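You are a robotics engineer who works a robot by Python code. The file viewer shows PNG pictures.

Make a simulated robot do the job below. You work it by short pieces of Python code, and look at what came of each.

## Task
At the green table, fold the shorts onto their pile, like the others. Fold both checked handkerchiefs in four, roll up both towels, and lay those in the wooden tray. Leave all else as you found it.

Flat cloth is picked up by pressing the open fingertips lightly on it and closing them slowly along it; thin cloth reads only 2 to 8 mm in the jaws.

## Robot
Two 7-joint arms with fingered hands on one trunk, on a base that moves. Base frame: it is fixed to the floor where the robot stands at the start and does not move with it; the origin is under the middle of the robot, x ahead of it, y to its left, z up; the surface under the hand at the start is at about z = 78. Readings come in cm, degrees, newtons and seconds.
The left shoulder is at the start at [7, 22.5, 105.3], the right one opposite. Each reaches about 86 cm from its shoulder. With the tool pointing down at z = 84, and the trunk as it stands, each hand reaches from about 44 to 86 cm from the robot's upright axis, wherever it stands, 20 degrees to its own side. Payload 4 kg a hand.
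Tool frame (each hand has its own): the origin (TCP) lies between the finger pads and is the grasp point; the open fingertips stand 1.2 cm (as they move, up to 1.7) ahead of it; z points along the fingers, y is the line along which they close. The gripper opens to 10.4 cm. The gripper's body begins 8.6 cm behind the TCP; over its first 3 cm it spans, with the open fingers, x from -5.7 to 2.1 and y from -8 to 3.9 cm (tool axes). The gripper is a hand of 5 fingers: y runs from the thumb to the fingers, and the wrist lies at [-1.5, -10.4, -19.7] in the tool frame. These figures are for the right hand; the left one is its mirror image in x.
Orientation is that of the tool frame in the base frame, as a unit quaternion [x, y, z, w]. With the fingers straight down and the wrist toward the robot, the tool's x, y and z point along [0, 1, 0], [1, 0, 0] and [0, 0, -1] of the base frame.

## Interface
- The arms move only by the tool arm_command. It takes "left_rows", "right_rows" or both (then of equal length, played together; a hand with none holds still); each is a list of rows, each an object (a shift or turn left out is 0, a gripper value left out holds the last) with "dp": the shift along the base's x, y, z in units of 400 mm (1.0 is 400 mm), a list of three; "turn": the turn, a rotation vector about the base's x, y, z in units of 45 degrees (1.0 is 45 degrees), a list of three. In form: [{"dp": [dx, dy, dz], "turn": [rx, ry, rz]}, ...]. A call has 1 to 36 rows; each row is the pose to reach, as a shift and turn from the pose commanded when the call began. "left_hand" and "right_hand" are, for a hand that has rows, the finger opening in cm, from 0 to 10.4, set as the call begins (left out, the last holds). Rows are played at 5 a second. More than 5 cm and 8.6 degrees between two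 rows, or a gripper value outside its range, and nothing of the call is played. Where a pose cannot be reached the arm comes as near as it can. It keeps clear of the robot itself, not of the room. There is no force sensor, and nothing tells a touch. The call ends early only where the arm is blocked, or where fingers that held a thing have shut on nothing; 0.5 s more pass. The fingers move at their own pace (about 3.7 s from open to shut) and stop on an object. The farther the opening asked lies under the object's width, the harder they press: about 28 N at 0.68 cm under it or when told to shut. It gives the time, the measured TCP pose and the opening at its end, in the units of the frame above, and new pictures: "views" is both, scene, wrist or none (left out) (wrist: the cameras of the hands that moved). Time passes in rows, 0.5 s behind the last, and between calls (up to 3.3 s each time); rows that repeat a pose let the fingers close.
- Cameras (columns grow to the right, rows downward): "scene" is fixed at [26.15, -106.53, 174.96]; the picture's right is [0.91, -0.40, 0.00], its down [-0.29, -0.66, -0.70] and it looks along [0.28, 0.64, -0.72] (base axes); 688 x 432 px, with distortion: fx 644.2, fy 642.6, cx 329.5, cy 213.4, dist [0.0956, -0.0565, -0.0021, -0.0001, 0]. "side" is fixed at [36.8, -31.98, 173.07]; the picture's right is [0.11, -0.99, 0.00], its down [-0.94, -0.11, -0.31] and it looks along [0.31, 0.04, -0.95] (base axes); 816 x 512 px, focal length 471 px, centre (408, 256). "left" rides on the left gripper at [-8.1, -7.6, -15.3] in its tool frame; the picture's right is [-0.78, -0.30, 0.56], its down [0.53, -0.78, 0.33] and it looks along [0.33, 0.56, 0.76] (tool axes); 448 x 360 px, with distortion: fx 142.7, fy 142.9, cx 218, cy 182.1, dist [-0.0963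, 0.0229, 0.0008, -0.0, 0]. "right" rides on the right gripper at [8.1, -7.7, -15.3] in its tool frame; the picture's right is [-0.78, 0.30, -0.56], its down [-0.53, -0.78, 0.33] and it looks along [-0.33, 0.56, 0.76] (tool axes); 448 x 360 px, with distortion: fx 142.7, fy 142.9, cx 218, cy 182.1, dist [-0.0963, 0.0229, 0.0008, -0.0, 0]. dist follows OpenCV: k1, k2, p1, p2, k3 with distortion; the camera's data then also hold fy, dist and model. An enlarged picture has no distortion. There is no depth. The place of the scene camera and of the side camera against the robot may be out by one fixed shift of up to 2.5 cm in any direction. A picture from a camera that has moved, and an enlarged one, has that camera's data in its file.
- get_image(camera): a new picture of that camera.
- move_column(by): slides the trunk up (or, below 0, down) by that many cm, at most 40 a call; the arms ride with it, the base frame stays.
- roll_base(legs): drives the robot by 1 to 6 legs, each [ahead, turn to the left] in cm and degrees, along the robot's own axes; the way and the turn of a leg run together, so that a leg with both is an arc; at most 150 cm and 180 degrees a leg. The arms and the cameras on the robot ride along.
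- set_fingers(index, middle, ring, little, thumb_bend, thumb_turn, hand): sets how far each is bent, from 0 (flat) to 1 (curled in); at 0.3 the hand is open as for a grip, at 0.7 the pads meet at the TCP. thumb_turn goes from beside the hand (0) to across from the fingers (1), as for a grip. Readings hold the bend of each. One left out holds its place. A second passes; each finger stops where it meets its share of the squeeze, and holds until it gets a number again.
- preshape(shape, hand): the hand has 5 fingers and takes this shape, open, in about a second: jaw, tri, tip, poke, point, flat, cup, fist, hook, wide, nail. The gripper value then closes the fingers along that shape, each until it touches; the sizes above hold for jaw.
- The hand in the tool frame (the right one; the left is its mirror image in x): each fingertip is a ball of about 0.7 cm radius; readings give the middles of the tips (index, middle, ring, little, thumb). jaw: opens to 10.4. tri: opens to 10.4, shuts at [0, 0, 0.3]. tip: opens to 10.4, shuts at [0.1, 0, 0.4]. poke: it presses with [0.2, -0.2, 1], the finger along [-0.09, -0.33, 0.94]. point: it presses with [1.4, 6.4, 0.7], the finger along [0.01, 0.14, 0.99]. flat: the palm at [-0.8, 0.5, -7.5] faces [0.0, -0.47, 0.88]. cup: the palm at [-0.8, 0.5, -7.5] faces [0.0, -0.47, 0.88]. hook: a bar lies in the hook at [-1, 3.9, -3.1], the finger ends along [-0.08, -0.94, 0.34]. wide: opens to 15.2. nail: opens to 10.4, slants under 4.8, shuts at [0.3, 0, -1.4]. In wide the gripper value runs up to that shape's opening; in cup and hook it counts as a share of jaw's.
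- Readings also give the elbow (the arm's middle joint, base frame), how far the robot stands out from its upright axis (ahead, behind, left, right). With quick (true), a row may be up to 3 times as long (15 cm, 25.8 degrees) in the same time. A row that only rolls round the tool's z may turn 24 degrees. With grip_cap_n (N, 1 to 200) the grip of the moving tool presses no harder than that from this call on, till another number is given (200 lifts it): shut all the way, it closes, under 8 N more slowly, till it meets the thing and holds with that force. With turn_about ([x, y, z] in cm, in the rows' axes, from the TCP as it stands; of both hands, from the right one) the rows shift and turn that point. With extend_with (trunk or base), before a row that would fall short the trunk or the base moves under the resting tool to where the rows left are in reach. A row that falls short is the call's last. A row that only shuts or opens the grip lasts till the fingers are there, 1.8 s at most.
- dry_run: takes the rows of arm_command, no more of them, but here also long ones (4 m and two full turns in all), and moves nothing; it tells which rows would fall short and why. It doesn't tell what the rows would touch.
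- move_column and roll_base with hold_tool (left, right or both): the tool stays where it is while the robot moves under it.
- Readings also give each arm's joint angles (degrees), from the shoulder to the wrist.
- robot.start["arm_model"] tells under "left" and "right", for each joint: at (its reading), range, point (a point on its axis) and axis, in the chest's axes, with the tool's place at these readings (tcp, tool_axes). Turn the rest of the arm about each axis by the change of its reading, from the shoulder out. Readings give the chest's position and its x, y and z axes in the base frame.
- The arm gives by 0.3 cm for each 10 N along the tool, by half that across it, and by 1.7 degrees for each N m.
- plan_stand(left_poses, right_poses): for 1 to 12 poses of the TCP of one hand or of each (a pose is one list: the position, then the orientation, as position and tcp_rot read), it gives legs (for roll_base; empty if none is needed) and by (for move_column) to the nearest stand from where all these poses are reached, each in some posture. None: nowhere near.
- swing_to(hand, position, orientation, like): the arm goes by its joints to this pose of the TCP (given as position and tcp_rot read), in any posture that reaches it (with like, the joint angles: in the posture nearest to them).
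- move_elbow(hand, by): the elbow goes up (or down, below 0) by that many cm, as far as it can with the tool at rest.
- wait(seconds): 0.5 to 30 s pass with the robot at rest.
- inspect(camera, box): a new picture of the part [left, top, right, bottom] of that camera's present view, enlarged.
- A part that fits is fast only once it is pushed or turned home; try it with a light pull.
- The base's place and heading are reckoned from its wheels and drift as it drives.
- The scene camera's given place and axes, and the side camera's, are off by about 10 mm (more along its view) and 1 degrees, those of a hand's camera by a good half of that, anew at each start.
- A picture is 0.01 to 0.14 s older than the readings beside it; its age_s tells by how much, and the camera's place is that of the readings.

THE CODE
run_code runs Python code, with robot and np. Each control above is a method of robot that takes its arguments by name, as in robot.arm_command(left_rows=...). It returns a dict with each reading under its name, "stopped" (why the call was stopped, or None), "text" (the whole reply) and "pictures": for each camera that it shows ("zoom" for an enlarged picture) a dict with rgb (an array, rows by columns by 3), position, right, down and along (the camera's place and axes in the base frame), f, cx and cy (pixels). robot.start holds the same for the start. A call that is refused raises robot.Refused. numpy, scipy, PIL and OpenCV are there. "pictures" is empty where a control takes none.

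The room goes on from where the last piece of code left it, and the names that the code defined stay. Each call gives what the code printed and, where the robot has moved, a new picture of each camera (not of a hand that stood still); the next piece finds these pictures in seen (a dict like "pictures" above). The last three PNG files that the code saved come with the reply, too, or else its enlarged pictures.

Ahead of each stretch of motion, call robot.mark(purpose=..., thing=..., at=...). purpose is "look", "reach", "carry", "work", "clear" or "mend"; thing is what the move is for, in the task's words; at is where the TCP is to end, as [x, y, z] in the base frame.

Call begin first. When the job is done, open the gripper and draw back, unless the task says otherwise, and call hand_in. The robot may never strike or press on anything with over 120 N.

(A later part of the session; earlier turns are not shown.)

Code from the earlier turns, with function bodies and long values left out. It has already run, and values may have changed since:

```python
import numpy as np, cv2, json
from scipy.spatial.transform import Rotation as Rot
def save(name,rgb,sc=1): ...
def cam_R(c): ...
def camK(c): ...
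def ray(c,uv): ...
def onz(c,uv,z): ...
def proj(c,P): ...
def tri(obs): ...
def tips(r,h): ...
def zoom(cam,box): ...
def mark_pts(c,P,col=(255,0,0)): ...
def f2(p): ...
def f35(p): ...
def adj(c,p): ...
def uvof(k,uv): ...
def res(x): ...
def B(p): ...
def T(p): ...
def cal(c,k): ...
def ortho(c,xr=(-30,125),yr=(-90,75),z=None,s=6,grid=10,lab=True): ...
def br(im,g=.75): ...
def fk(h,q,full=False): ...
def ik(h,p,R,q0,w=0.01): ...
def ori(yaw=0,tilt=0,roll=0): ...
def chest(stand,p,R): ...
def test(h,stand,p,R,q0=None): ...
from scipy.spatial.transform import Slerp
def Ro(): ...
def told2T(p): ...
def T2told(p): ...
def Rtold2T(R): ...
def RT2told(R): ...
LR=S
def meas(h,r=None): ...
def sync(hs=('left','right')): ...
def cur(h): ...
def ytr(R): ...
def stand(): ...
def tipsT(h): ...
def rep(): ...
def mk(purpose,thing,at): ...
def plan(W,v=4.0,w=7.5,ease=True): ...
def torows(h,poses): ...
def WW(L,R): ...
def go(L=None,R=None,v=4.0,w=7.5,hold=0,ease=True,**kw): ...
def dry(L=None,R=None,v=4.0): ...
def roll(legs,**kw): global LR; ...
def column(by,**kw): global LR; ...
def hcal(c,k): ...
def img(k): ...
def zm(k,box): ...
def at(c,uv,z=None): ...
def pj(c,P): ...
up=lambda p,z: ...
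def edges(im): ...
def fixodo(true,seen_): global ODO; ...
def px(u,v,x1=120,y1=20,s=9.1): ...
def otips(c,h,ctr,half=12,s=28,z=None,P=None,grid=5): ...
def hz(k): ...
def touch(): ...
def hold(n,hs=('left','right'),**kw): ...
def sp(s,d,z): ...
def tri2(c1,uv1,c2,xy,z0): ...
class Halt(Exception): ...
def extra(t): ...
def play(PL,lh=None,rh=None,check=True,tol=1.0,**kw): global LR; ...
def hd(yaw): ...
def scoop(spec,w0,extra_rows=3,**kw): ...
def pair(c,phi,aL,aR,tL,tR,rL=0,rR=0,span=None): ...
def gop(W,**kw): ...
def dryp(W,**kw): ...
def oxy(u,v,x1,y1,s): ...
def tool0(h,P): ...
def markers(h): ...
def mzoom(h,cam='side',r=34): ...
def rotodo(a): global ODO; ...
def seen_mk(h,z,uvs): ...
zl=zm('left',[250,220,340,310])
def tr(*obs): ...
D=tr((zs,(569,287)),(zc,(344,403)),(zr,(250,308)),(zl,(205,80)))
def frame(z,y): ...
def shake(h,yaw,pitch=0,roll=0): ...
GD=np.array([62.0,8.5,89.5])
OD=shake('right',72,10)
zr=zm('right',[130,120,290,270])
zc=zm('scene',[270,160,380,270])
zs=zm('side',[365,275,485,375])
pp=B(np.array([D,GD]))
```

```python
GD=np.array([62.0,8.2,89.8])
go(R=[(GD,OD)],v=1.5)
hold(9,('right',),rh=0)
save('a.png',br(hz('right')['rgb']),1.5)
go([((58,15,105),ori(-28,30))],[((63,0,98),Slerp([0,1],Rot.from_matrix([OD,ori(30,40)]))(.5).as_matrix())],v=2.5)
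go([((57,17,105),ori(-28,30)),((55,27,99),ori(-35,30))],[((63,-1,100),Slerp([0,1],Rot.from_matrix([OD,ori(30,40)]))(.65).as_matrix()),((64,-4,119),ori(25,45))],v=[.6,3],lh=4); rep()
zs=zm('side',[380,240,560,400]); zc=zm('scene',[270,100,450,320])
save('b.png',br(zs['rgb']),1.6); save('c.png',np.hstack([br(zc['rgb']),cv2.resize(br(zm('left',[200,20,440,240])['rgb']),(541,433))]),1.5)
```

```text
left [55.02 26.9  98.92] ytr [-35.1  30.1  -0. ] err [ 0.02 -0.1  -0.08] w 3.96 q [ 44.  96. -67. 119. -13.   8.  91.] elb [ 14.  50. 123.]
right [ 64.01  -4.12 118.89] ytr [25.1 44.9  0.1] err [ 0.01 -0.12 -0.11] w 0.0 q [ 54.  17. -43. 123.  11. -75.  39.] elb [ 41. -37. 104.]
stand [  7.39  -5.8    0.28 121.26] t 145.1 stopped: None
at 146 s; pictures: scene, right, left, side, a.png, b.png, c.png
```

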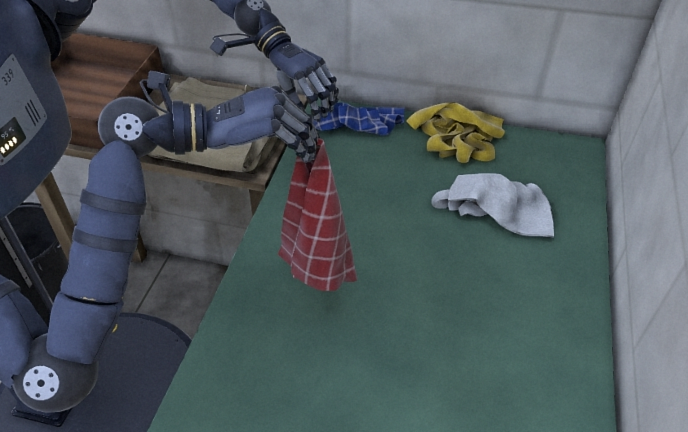

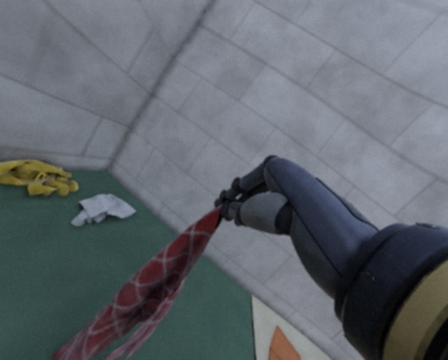

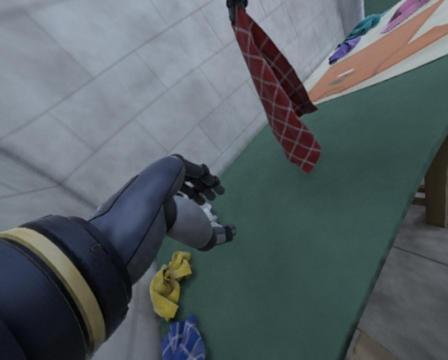

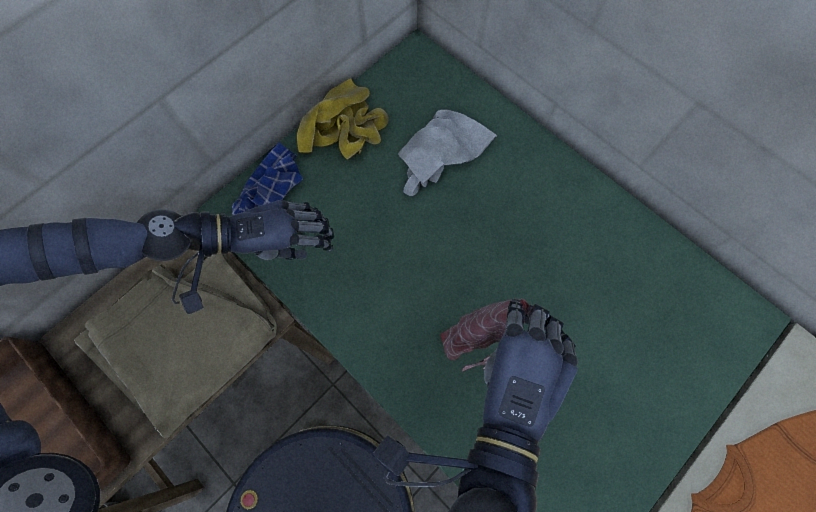

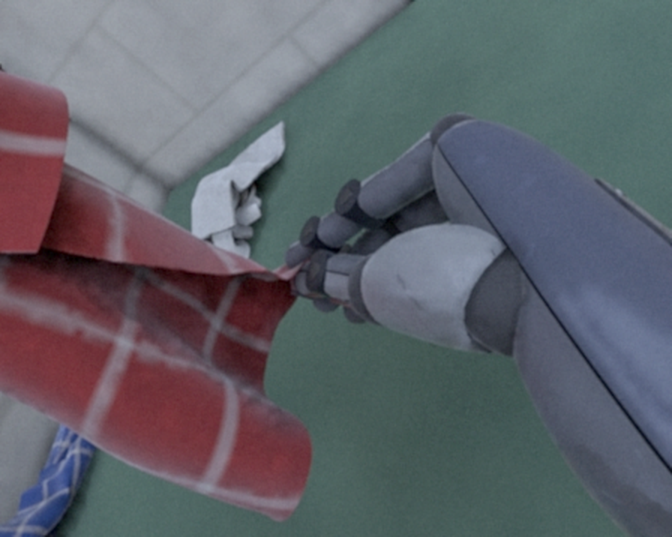

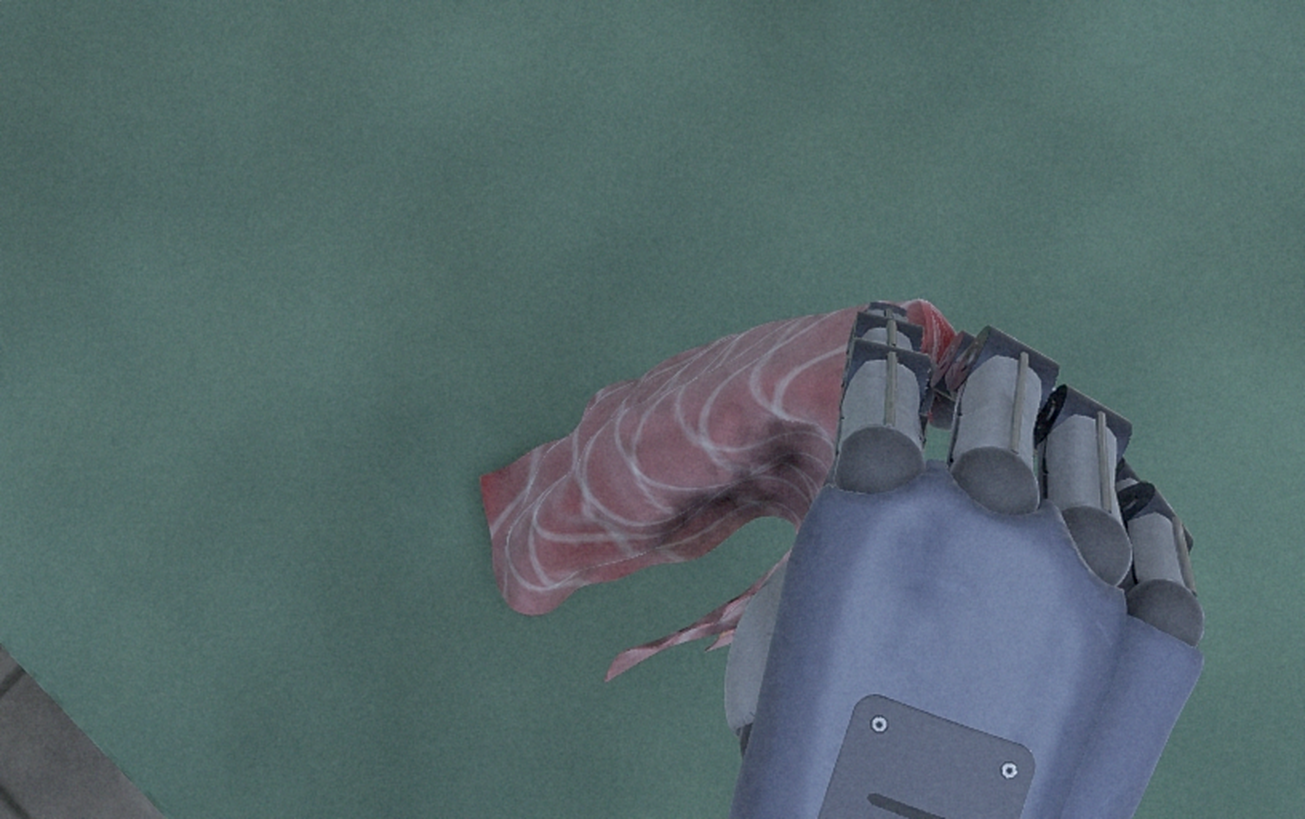

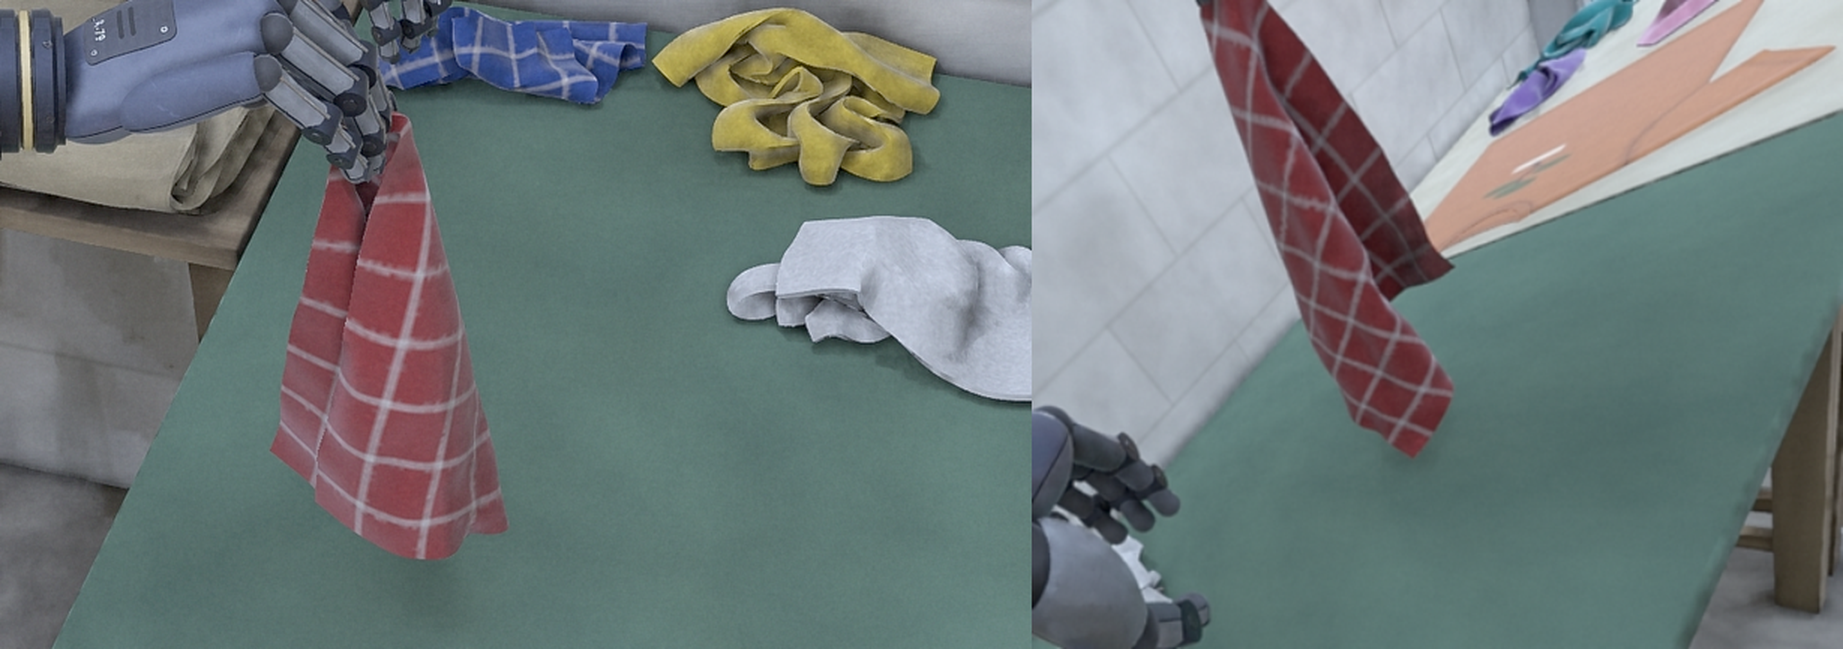

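```python
zs=zm('side',[430,325,510,385]); zc=zm('scene',[260,220,370,300]); zl=zm('left',[270,65,345,135])
save('a.png',np.hstack([br(zs['rgb']),np.pad(br(zc['rgb']),((0,79),(0,0),(0,0)))])); save('b.png',br(zl['rgb']),1.6)
```

```text
at 149 s; pictures: a.png, b.png
```

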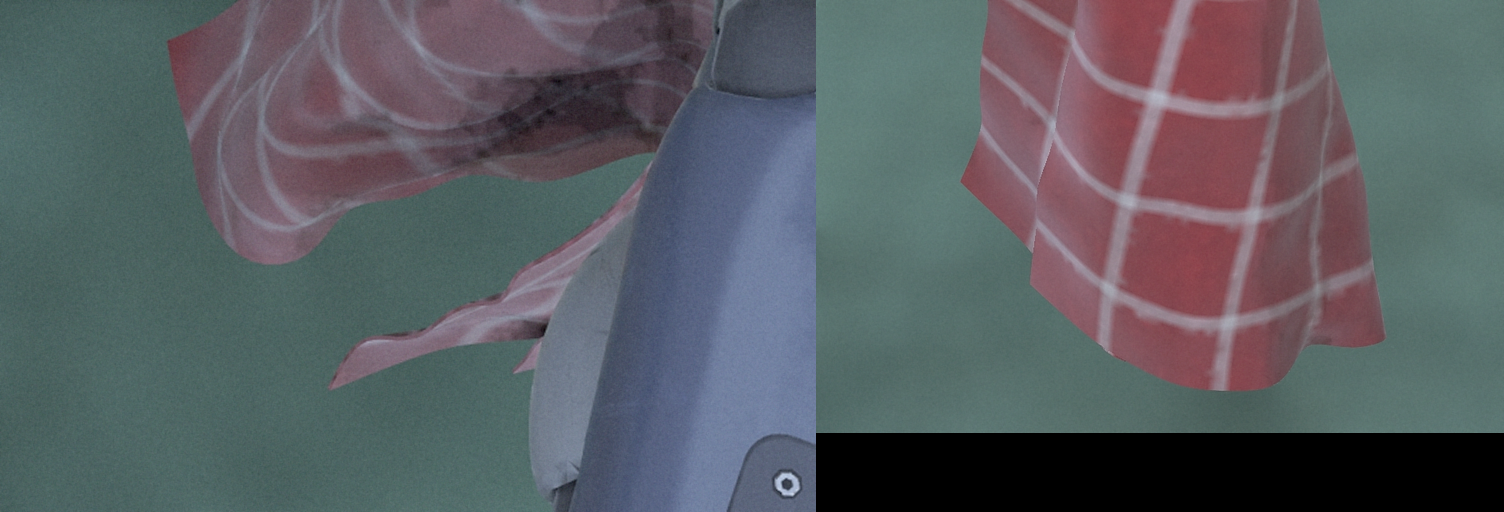

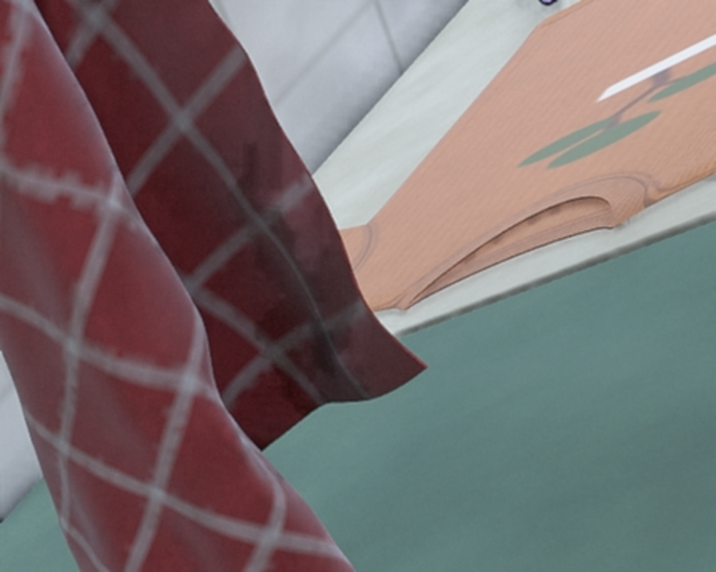

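```python
E1=tr((zs,(329,389)),(zc,(145,182)),(zl,(266,230)))
E2=tr((zs,(514,372)),(zc,(215,284)))
tr((zc,(165,128)),(zl,(230,190)))
tr((zs,(358,342)),(zc,(165,128)))
tr((zl,(228,250)),(zs,(420,352)))
tr((zl,(228,250)),(zc,(190,225)))
print(np.linalg.norm(E1-meas('right')[0]),np.linalg.norm(E2-meas('right')[0]))
```

```text
[58.01 -3.93 93.96] [0.18 0.05 0.21]
[60.83 -6.36 92.88] [0.06 0.06]
[58.77 -3.69 96.48] [0.1 0.1]
[58.61 -3.78 96.45] [0.09 0.09]
[60.08 -4.63 93.28] [0.41 0.41]
[59.96 -4.46 93.36] [0.43 0.43]
25.637815302796962 26.301533447968136
at 149 s; pictures: none, as the robot has not moved
```

```python
GE=np.array([59.3,-4.0,95.1]); OE=shake('left',-22,8)
mid=Slerp([0,1],Rot.from_matrix([cur('left')[1],OE]))(.6).as_matrix()
mk('reach','red handkerchief',GE)
Lw=[((53,8,97),mid),(GE-4.0*OE[:,2],OE)]
dry(Lw+[(GE,OE)])
go(Lw,lh=2.7); rep()
zr=zm('left',[160,120,320,270]); zc=zm('scene',[230,210,360,300]); zs=zm('side',[410,325,530,405])
pp=B(np.array([E1,E2,GE]))
save('a.png',mark_pts(zr,pp,(0,255,255)),2); save('b.png',np.hstack([mark_pts(zs,pp,(0,255,255)),np.pad(mark_pts(zc,pp,(0,255,255)),((0,79),(0,0),(0,0)))]))
```

```text
17 rows: every row is in reach
left fingertips at the last pose, as now bent (base frame): [[45.9, -39.9, 95.6], [45.8, -39.7, 93.9], [45.5, -39.2, 92.3], [45.1, -37.8, 91.0], [41.0, -42.4, 95.0]]
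left [55.61 -2.57 95.59] ytr [ 66.7   1.3 -82. ] err [-0.02 -0.05 -0.07] w 2.66 q [  8.  12. -60. 115. 113.  82. -24.] elb [20. 22. 89.]
right [ 63.97  -4.12 118.91] ytr [25.  45.1  0.2] err [-0.03 -0.12 -0.09] w 0.0 q [ 54.  17. -43. 123.  11. -75.  39.] elb [ 41. -36. 104.]
stand [  7.38  -5.84   0.28 121.26] t 155.5 stopped: None
at 155 s; pictures: scene, left, side, a.png, b.png
```

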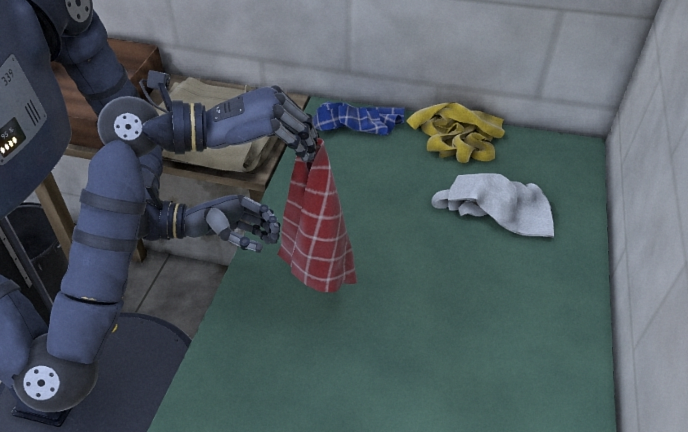

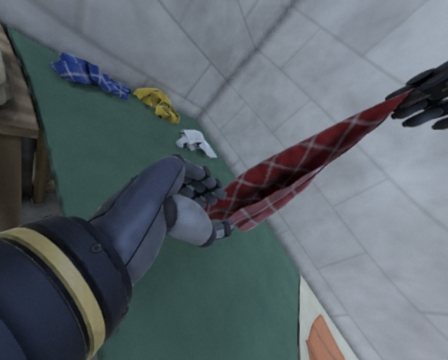

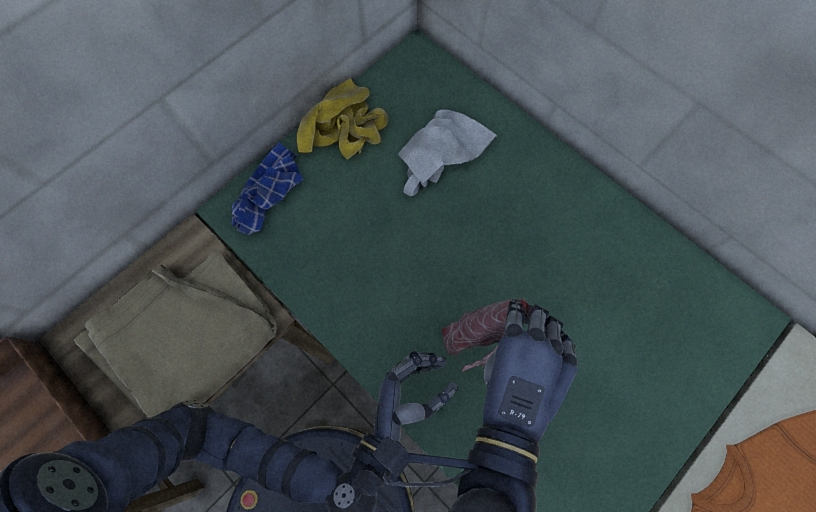

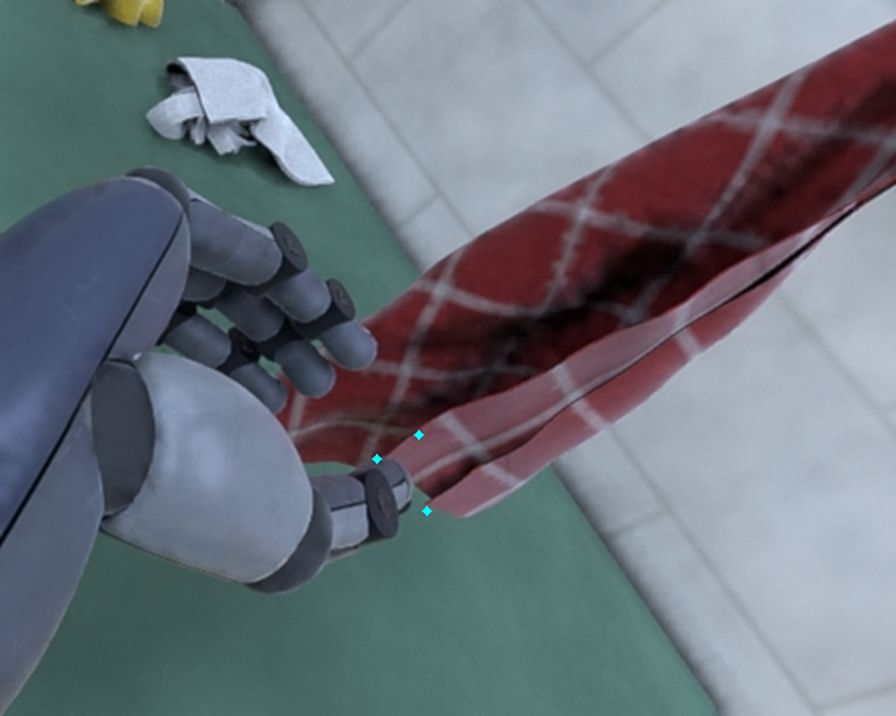

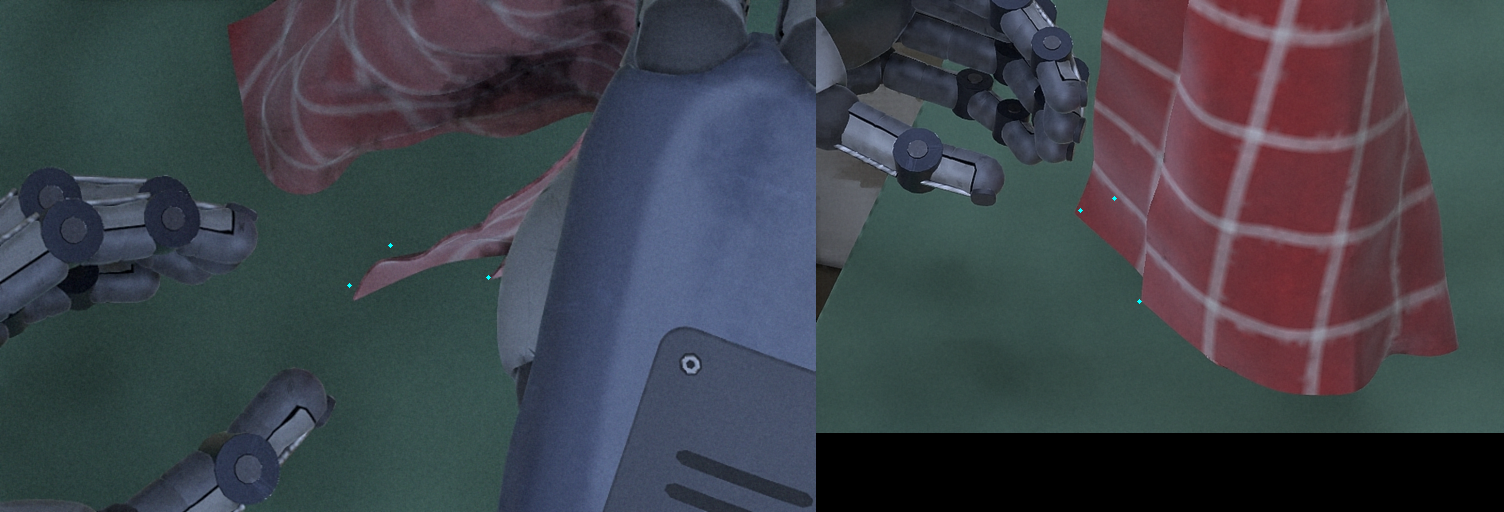

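```python
GE=np.array([59.2,-4.2,95.1])
go([(GE,OE)],v=1.5)
hold(6,('left',),lh=0)
save('a.png',br(hz('left')['rgb']),1.5)
OLh,ORh=ori(-15,35),ori(15,35)
mid=Slerp([0,1],Rot.from_matrix([OE,OLh]))(.5).as_matrix()
mk('work','red handkerchief',(58,6,108))
go([((57,2,101),mid),((58,6,108),OLh)],[((62,-10,115),ori(20,40)),((58,-16.5,108),ORh)],v=3); rep()
zc=zm('scene',[220,120,440,340]); save('b.png',br(zc['rgb']),1.8)
save('c.png',np.hstack([br(img('left')['rgb']),br(img('right')['rgb'])]),1.8)
```

```text
Traceback (most recent call last):
  File "code58", line 9, in <module>
    go([((57,2,101),mid),((58,6,108),OLh)],[((62,-10,115),ori(20,40)),((58,-16.5,108),ORh)],v=3); rep()
    ~~^^^^^^^^^^^^^^^^^^^^^^^^^^^^^^^^^^^^^^^^^^^^^^^^^^^^^^^^^^^^^^^^^^^^^^^^^^^^^^^^^^^^^^^^^^
  File "code9", line 70, in go
    return play(PL,**kw)
  File "code27", line 14, in play
    if not t.startswith('every row is in reach'): raise Halt('dry run (%d rows): '%(b-a)+t)
                                                  ^^^^^^^^^^^^^^^^^^^^^^^^^^^^^^^^^^^^^^^^^
Halt: dry run (14 rows): left hand would fall short: row 11, 12, 13, 14 (row 11: joint 5 at its end (1 is at the shoulder); short by 1.2 cm and 7.0 degrees; another posture of the arm reaches the last pose; with extend_with the robot looks for a place from which the rows are in reach)
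left fingertips at the last pose, as now bent (base frame): [[48.6, -33.2, 107.9], [49.6, -31.9, 107.7], [50.9, -30.6, 107.9], [51.8, -29.3, 109.0], [48.6, -32.2, 107.5]]
right fingertips at the last pose, as now bent (base frame): [[35.7, -49.5, 108.0], [34.2, -50.9, 107.6], [33.3, -52.1, 107.8], [32.1, -53.4, 109.0], [34.8, -49.8, 107.9]]
at 159 s; pictures: scene, left, side, a.png
```

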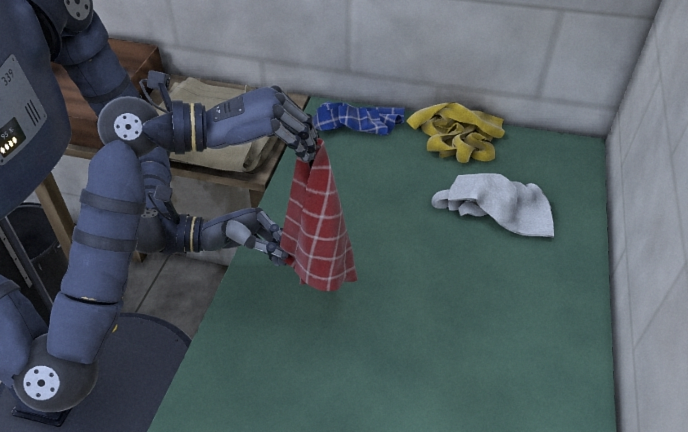

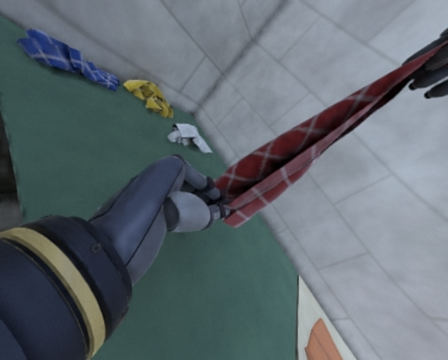

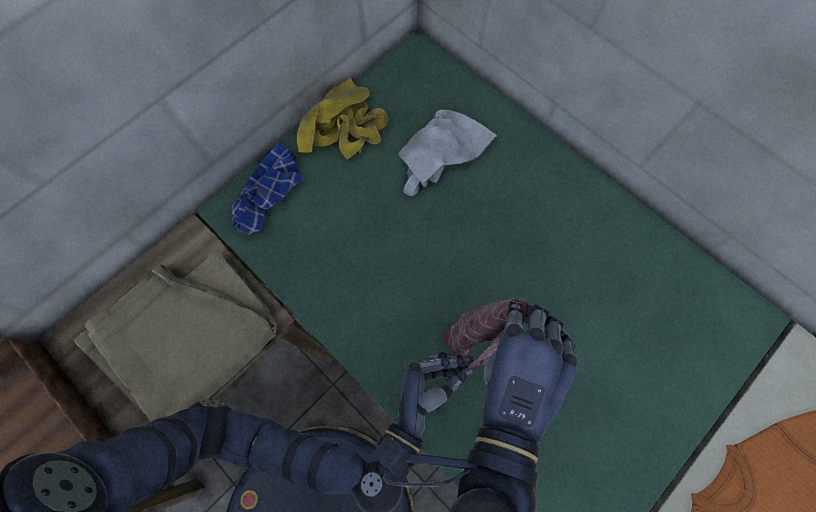

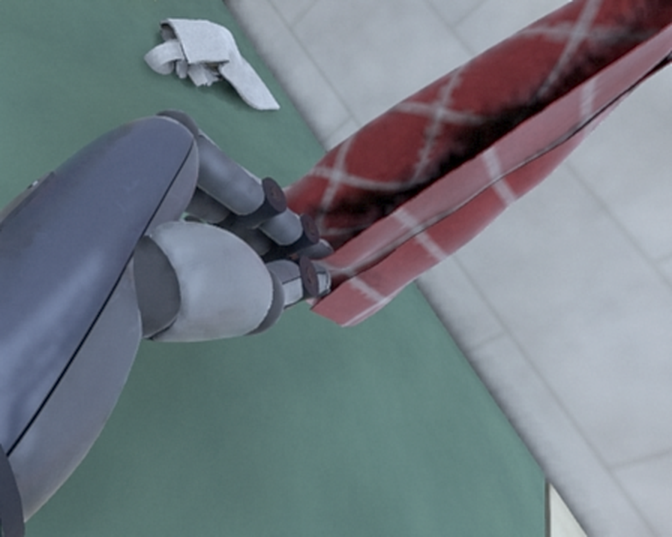

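```python
def jpath(h,p1,R1,q1=None,n=5):
    "orientations along a joint-space blend from the present posture to the usual one at (p1,R1)"
    st=stand(); q0=np.array(LR[h+'_joint angles']); q,e,_,_=test(h,st,p1,R1,q1)
    Rc=Rot.from_euler('z',st[2],degrees=True).as_matrix(); out=[]
    for t in np.linspace(0,1,n+1)[1:]:
        a,R=fk(h,q0+(q-q0)*t); out.append((Rc@a+[st[0],st[1],st[3]],Rc@R))
    print('q',q.round(),e); out[-1]=(np.array(p1,float),R1); return out
JP=jpath('left',(58,6,108),OLh,np.array([45,30,-50,120,10,-70,40.]),4)
for p,R in JP: print(p,ytr(R))
pL=[(58.5,-2,98),(58,1.5,101.5),(58,4,105),(58,6,108)]; pR=[(63.3,-7,117.5),(62,-10.5,115),(60,-14,111.5),(58,-16.5,108)]
Lw=[(p,R) for p,(_,R) in zip(pL,JP)]; Rw=[(p,ori(25-2.5*(i+1),45-2.5*(i+1))) for i,p in enumerate(pR)]
print([np.linalg.norm(np.array(a)-b).round(1) for a,b in zip(pL,pR)], np.linalg.norm(cur('left')[0]-cur('right')[0]))
dry(Lw,Rw)
```

```text
q [ 37.  42. -40. 140.  12. -77.  49.] 0.01
[ 56.21  -9.69 113.86] [-88.41 127.11 -54.75]
[ 48.09 -15.2  115.19] [-82.74  86.48 -32.55]
[ 50.6  -10.75 107.35] [-56.82  46.69 -16.84]
[ 58.   6. 108.] [-15.  35.   0.]
[np.float64(20.7), np.float64(18.5), np.float64(19.2), np.float64(22.5)] 24.37806390999909
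25 rows: every row is in reach
left fingertips at the last pose, as now bent (base frame): [[48.6, -33.2, 107.9], [49.6, -31.9, 107.7], [50.9, -30.6, 107.9], [51.8, -29.3, 109.0], [48.6, -32.2, 107.5]]
right fingertips at the last pose, as now bent (base frame): [[35.7, -49.5, 108.0], [34.2, -50.9, 107.6], [33.3, -52.1, 107.8], [32.1, -53.4, 109.0], [34.8, -49.8, 107.9]]
at 159 s; pictures: scene, side
```

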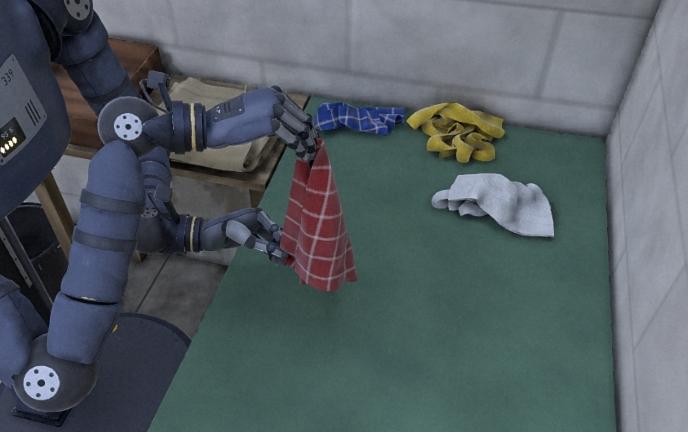

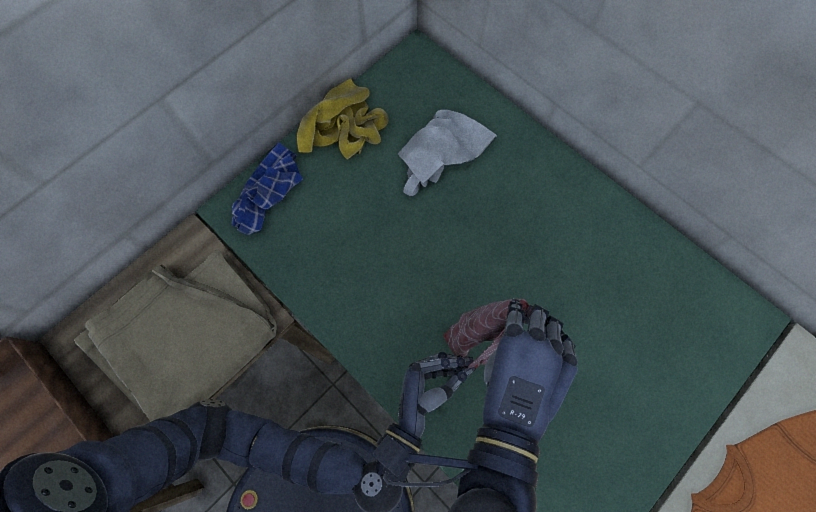

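```python
def wrist(h,p,R): return np.array(p)+R@np.array([-1.5 if h=='right' else 1.5,-10.4,-19.7])
for cand in [ori(-45,65,-40),ori(-55,72,-35),ori(-65,80,-33)]:
    Lw=[((58,1.5,102),cand),((58,6,108),OLh)]; Rw=[((62,-11,115),ori(20,40)),((58,-16.5,108),ORh)]
    PL=plan(WW(Lw,Rw),3); t=robot.dry_run(**{h+'_rows':torows(h,l) for h,l in PL.items()})['text']
    print(len(PL['left']),t.split('\n')[0], 'min wrist z',min(wrist('left',*a)[2] for a in PL['left']), 'max span',max(np.linalg.norm(a[0]-b[0]) for a,b in zip(PL['left'],PL['right'])))
    if t.startswith('every'): break
play(PL); rep()
zc=zm('scene',[220,120,440,340]); save('b.png',br(zc['rgb']),1.8)
save('c.png',np.hstack([br(img('left')['rgb']),br(img('right')['rgb'])]),1.8)
```

```text
18 left hand would fall short: row 16, 17, 18 (row 16: joint 3, 5 at its end (1 is at the shoulder); short by 0.6 cm and 4.0 degrees; another posture of the arm reaches the last pose; with extend_with the robot looks for a place from which the rows are in reach) min wrist z 95.67155112016225 max span 24.015409797103317
19 left hand would fall short: row 17, 18, 19 (row 17: joint 3, 5 at its end (1 is at the shoulder); short by 0.3 cm and 2.0 degrees; another posture of the arm reaches the last pose; with extend_with the robot looks for a place from which the rows are in reach) min wrist z 94.39926640527207 max span 24.04073915196802
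20 every row is in reach min wrist z 92.89441874946749 max span 24.00571171050256
left [ 58.02   6.01 107.9 ] ytr [-14.9  35.1  -0.2] err [ 0.02  0.01 -0.1 ] w 0.0 q [ 21.  15. -18. 141.   9. -83.  17.] elb [27. 25. 92.]
right [ 57.99 -16.6  107.9 ] ytr [15.  35.2  0.1] err [-0.01 -0.1  -0.1 ] w 0.0 q [ 34.  36. -37. 140.  10. -80.  44.] elb [ 31. -47. 100.]
stand [  7.38  -5.82   0.28 121.31] t 164.6 stopped: None
at 165 s; pictures: scene, right, left, side, b.png, c.png
```

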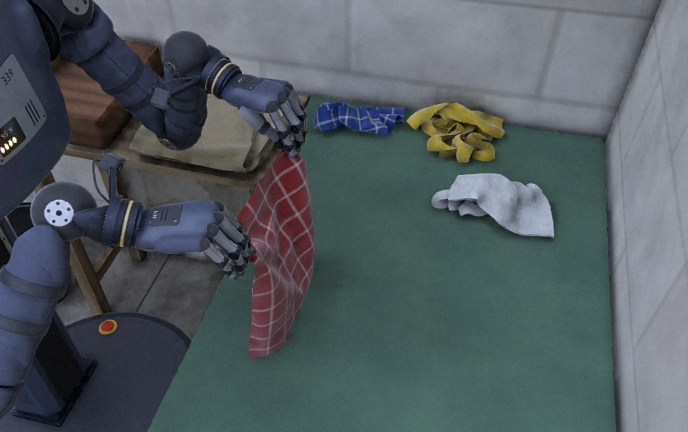

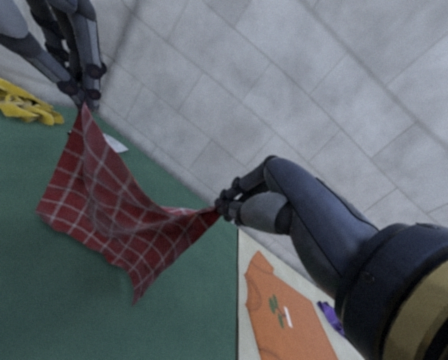

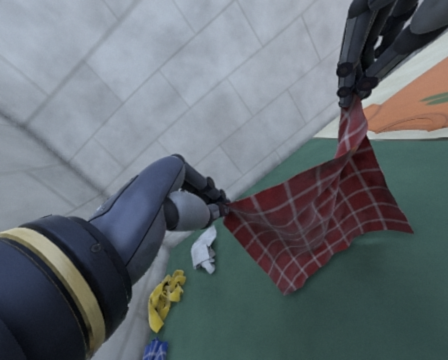

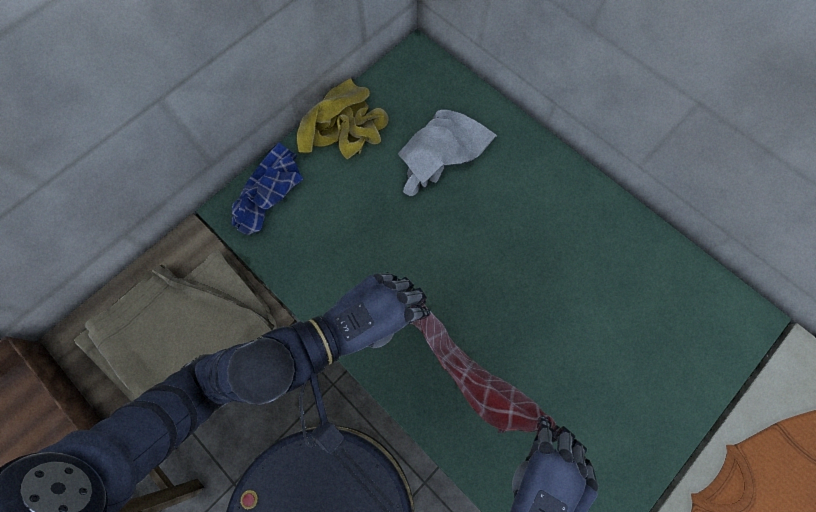

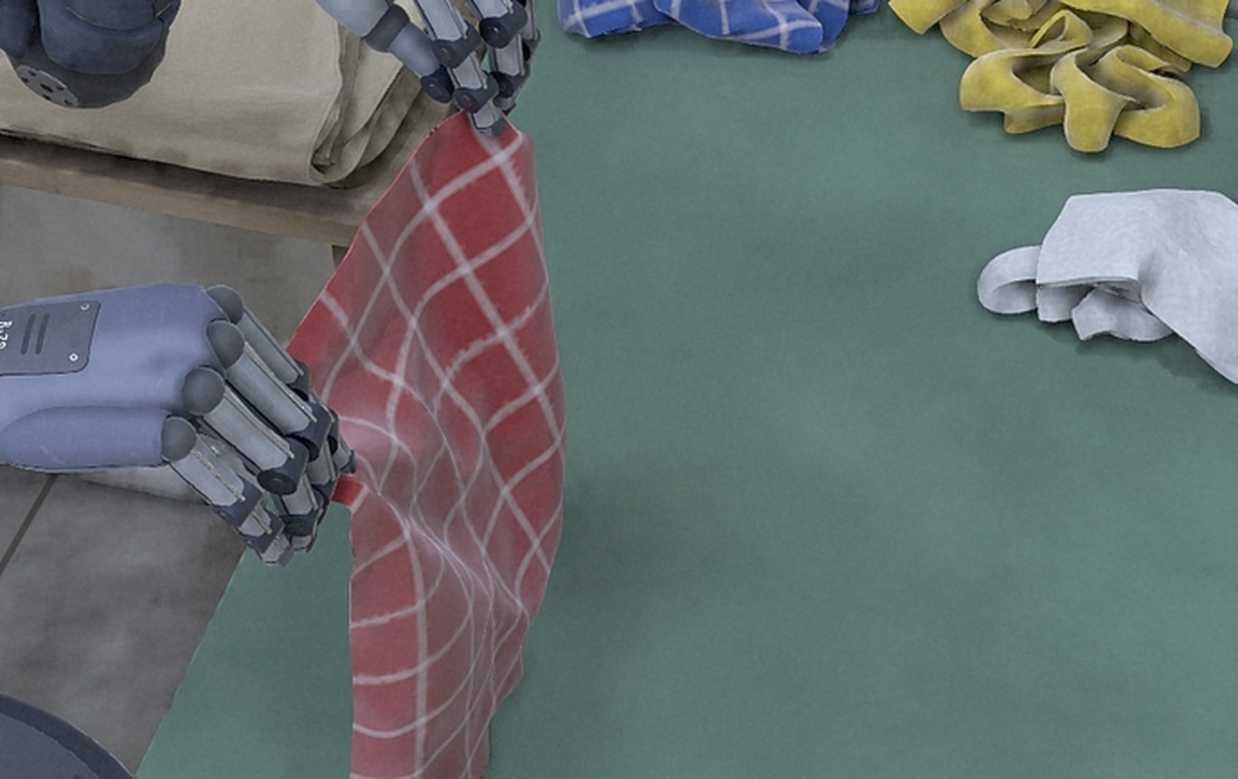

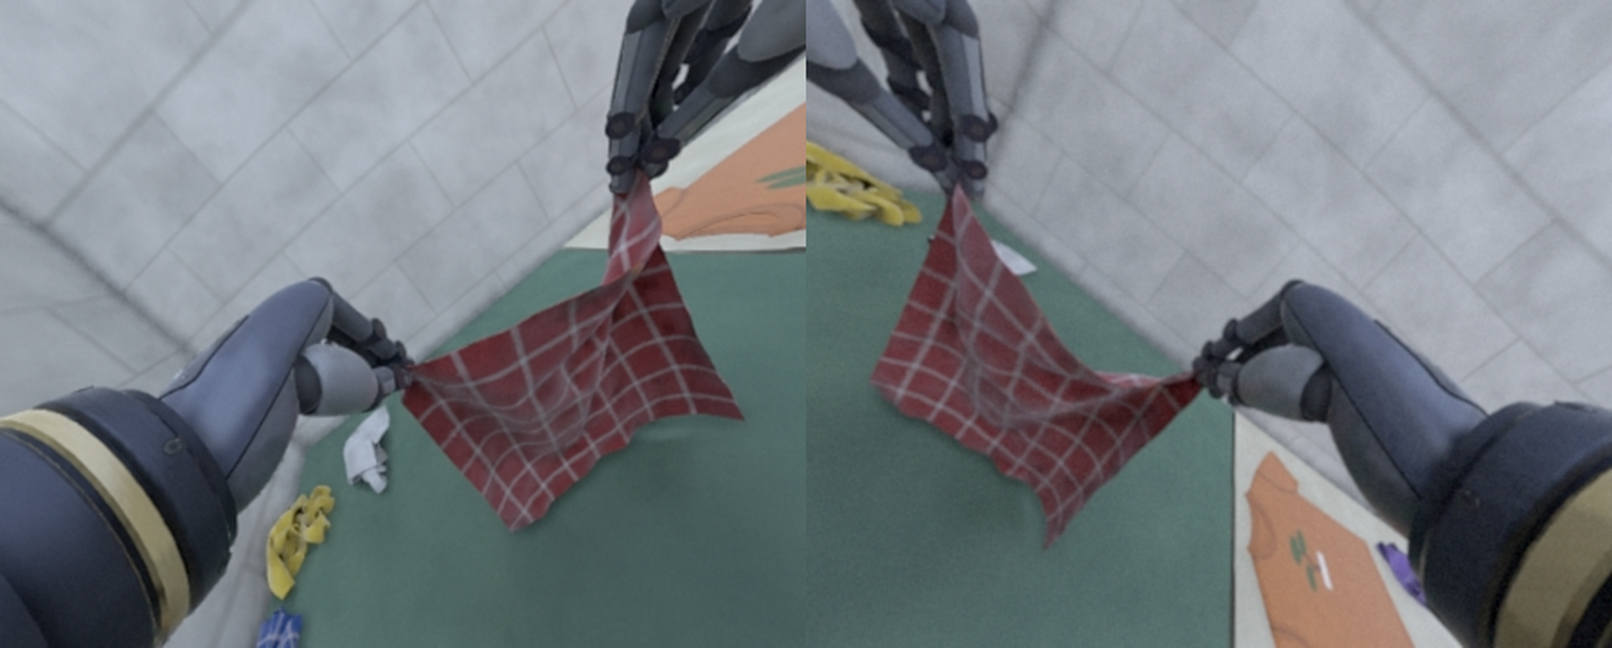

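```python
mk('work','red handkerchief',(41,6,88))
column(6); roll([[-13,0]])
YC=-6.5; SP=25.0
def two(x,z,tilt,toe=12,sp=None,yc=None,skew=0,rl=0):
    sp=sp or SP; yc=YC if yc is None else yc
    return ((np.array([x+skew,yc+sp/2,z]),ori(-toe,tilt,-rl)),(np.array([x-skew,yc-sp/2,z]),ori(toe,tilt,rl)))
gop([two(42,107,25,sp=24.3),two(41,96,25),two(41.5,87,25)],v=3); rep()
zl=mzoom('left'); zr=mzoom('right'); save('a.png',np.hstack([mark_pts(zl,B(markers('left'))),mark_pts(zr,B(markers('right')))]))
save('c.png',np.hstack([br(img('left')['rgb']),br(img('right')['rgb'])]),1.8)
```

```text
left [41.15  6.   87.12] ytr [-11.8  25.    0. ] err [-0.35 -0.    0.12] w 0.0 q [-11.  18. -24. 120. -11. -44.  25.] elb [-3. 26. 96.]
right [ 41.18 -18.99  87.21] ytr [11.9 25.4 -0.3] err [-0.32  0.01  0.21] w 0.0 q [  3.  39. -44. 120. -20. -49.  58.] elb [  4. -48. 101.]
stand [ -5.76  -5.91   0.08 127.26] t 171.5 stopped: None
left told [[443. 306.]
 [382. 207.]]
Traceback (most recent call last):
  File "code61", line 9, in <module>
    zl=mzoom('left'); zr=mzoom('right'); save('a.png',np.hstack([mark_pts(zl,B(markers('left'))),mark_pts(zr,B(markers('right')))]))
                         ~~~~~^^^^^^^^^
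  File "code46", line 14, in mzoom
    u,v=pj(img(cam),markers(h).mean(0)); z=zm(cam,[u-r*1.6,v-r,u+r*1.6,v+r]); print(h,'told',pj(z,markers(h)).round(0)); return z
                                           ~~^^^^^^^^^^^^^^^^^^^^^^^^^^^^^^^
  File "code9", line 90, in zm
    def zm(k,box): return hcal(zoom(k,box),k)
                               ~~~~^^^^^^^
  File "code4", line 5, in zoom
    return robot.inspect(camera=cam,box=[int(b) for b in box])['pictures']['zoom']
           ~~~~~~~~~~~~~^^^^^^^^^^^^^^^^^^^^^^^^^^^^^^^^^^^^^^
Refused: 540 is not a number from 0 to 512
at 172 s; pictures: scene, right, left, side, 281_zoom.png
```

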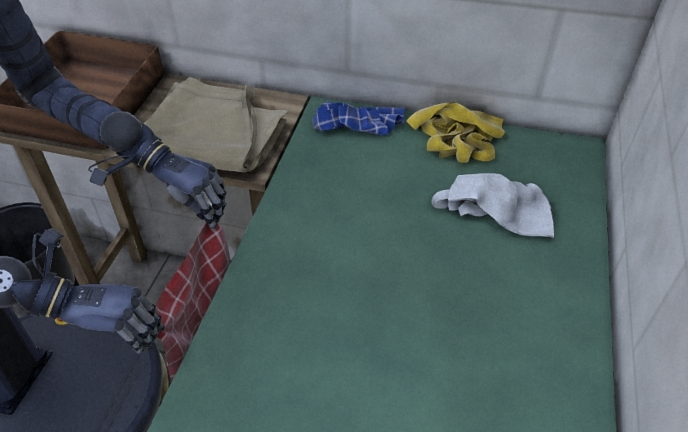

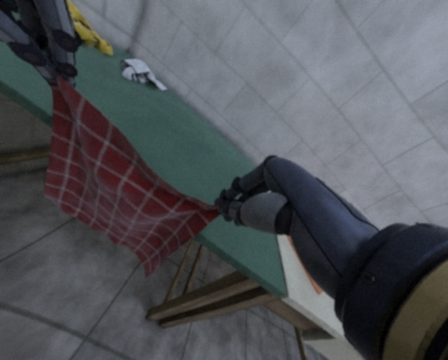

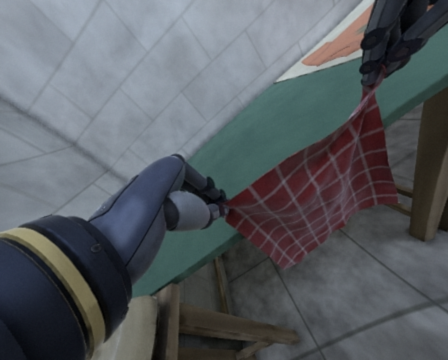

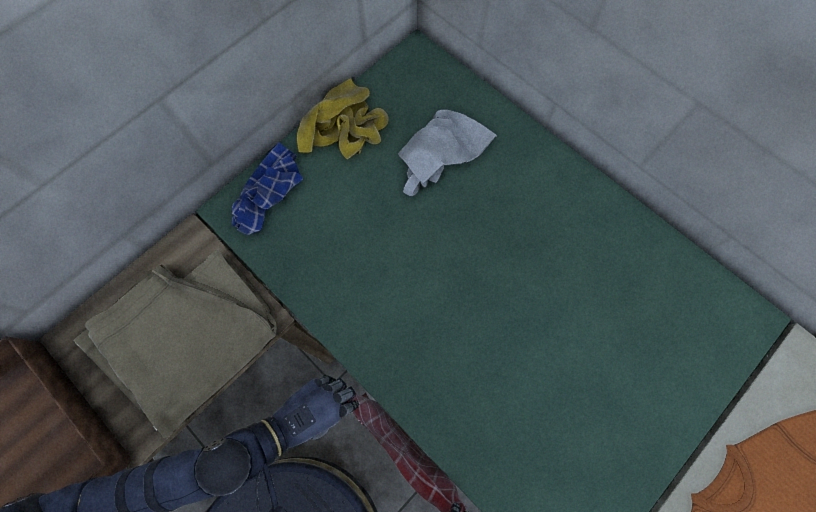

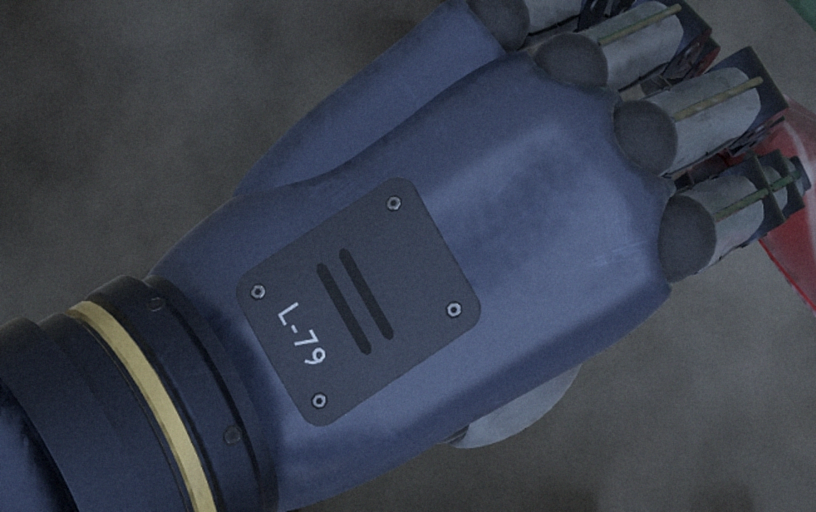

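```python
sync()
def zoom(cam,box):
    W_,H_={'side':(816,512),'scene':(688,432)}.get(cam,(448,360))
    b=[int(np.clip(box[0],0,W_-8)),int(np.clip(box[1],0,H_-8)),int(np.clip(box[2],8,W_)),int(np.clip(box[3],8,H_))]
    return robot.inspect(camera=cam,box=b)['pictures']['zoom']
zl=zm('left',[210,70,420,290]); zr=zm('right',[25,70,235,290])
save('a.png',np.hstack([br(zl['rgb']),br(zr['rgb'])]),2)
```

```text
at 172 s; pictures: a.png
```

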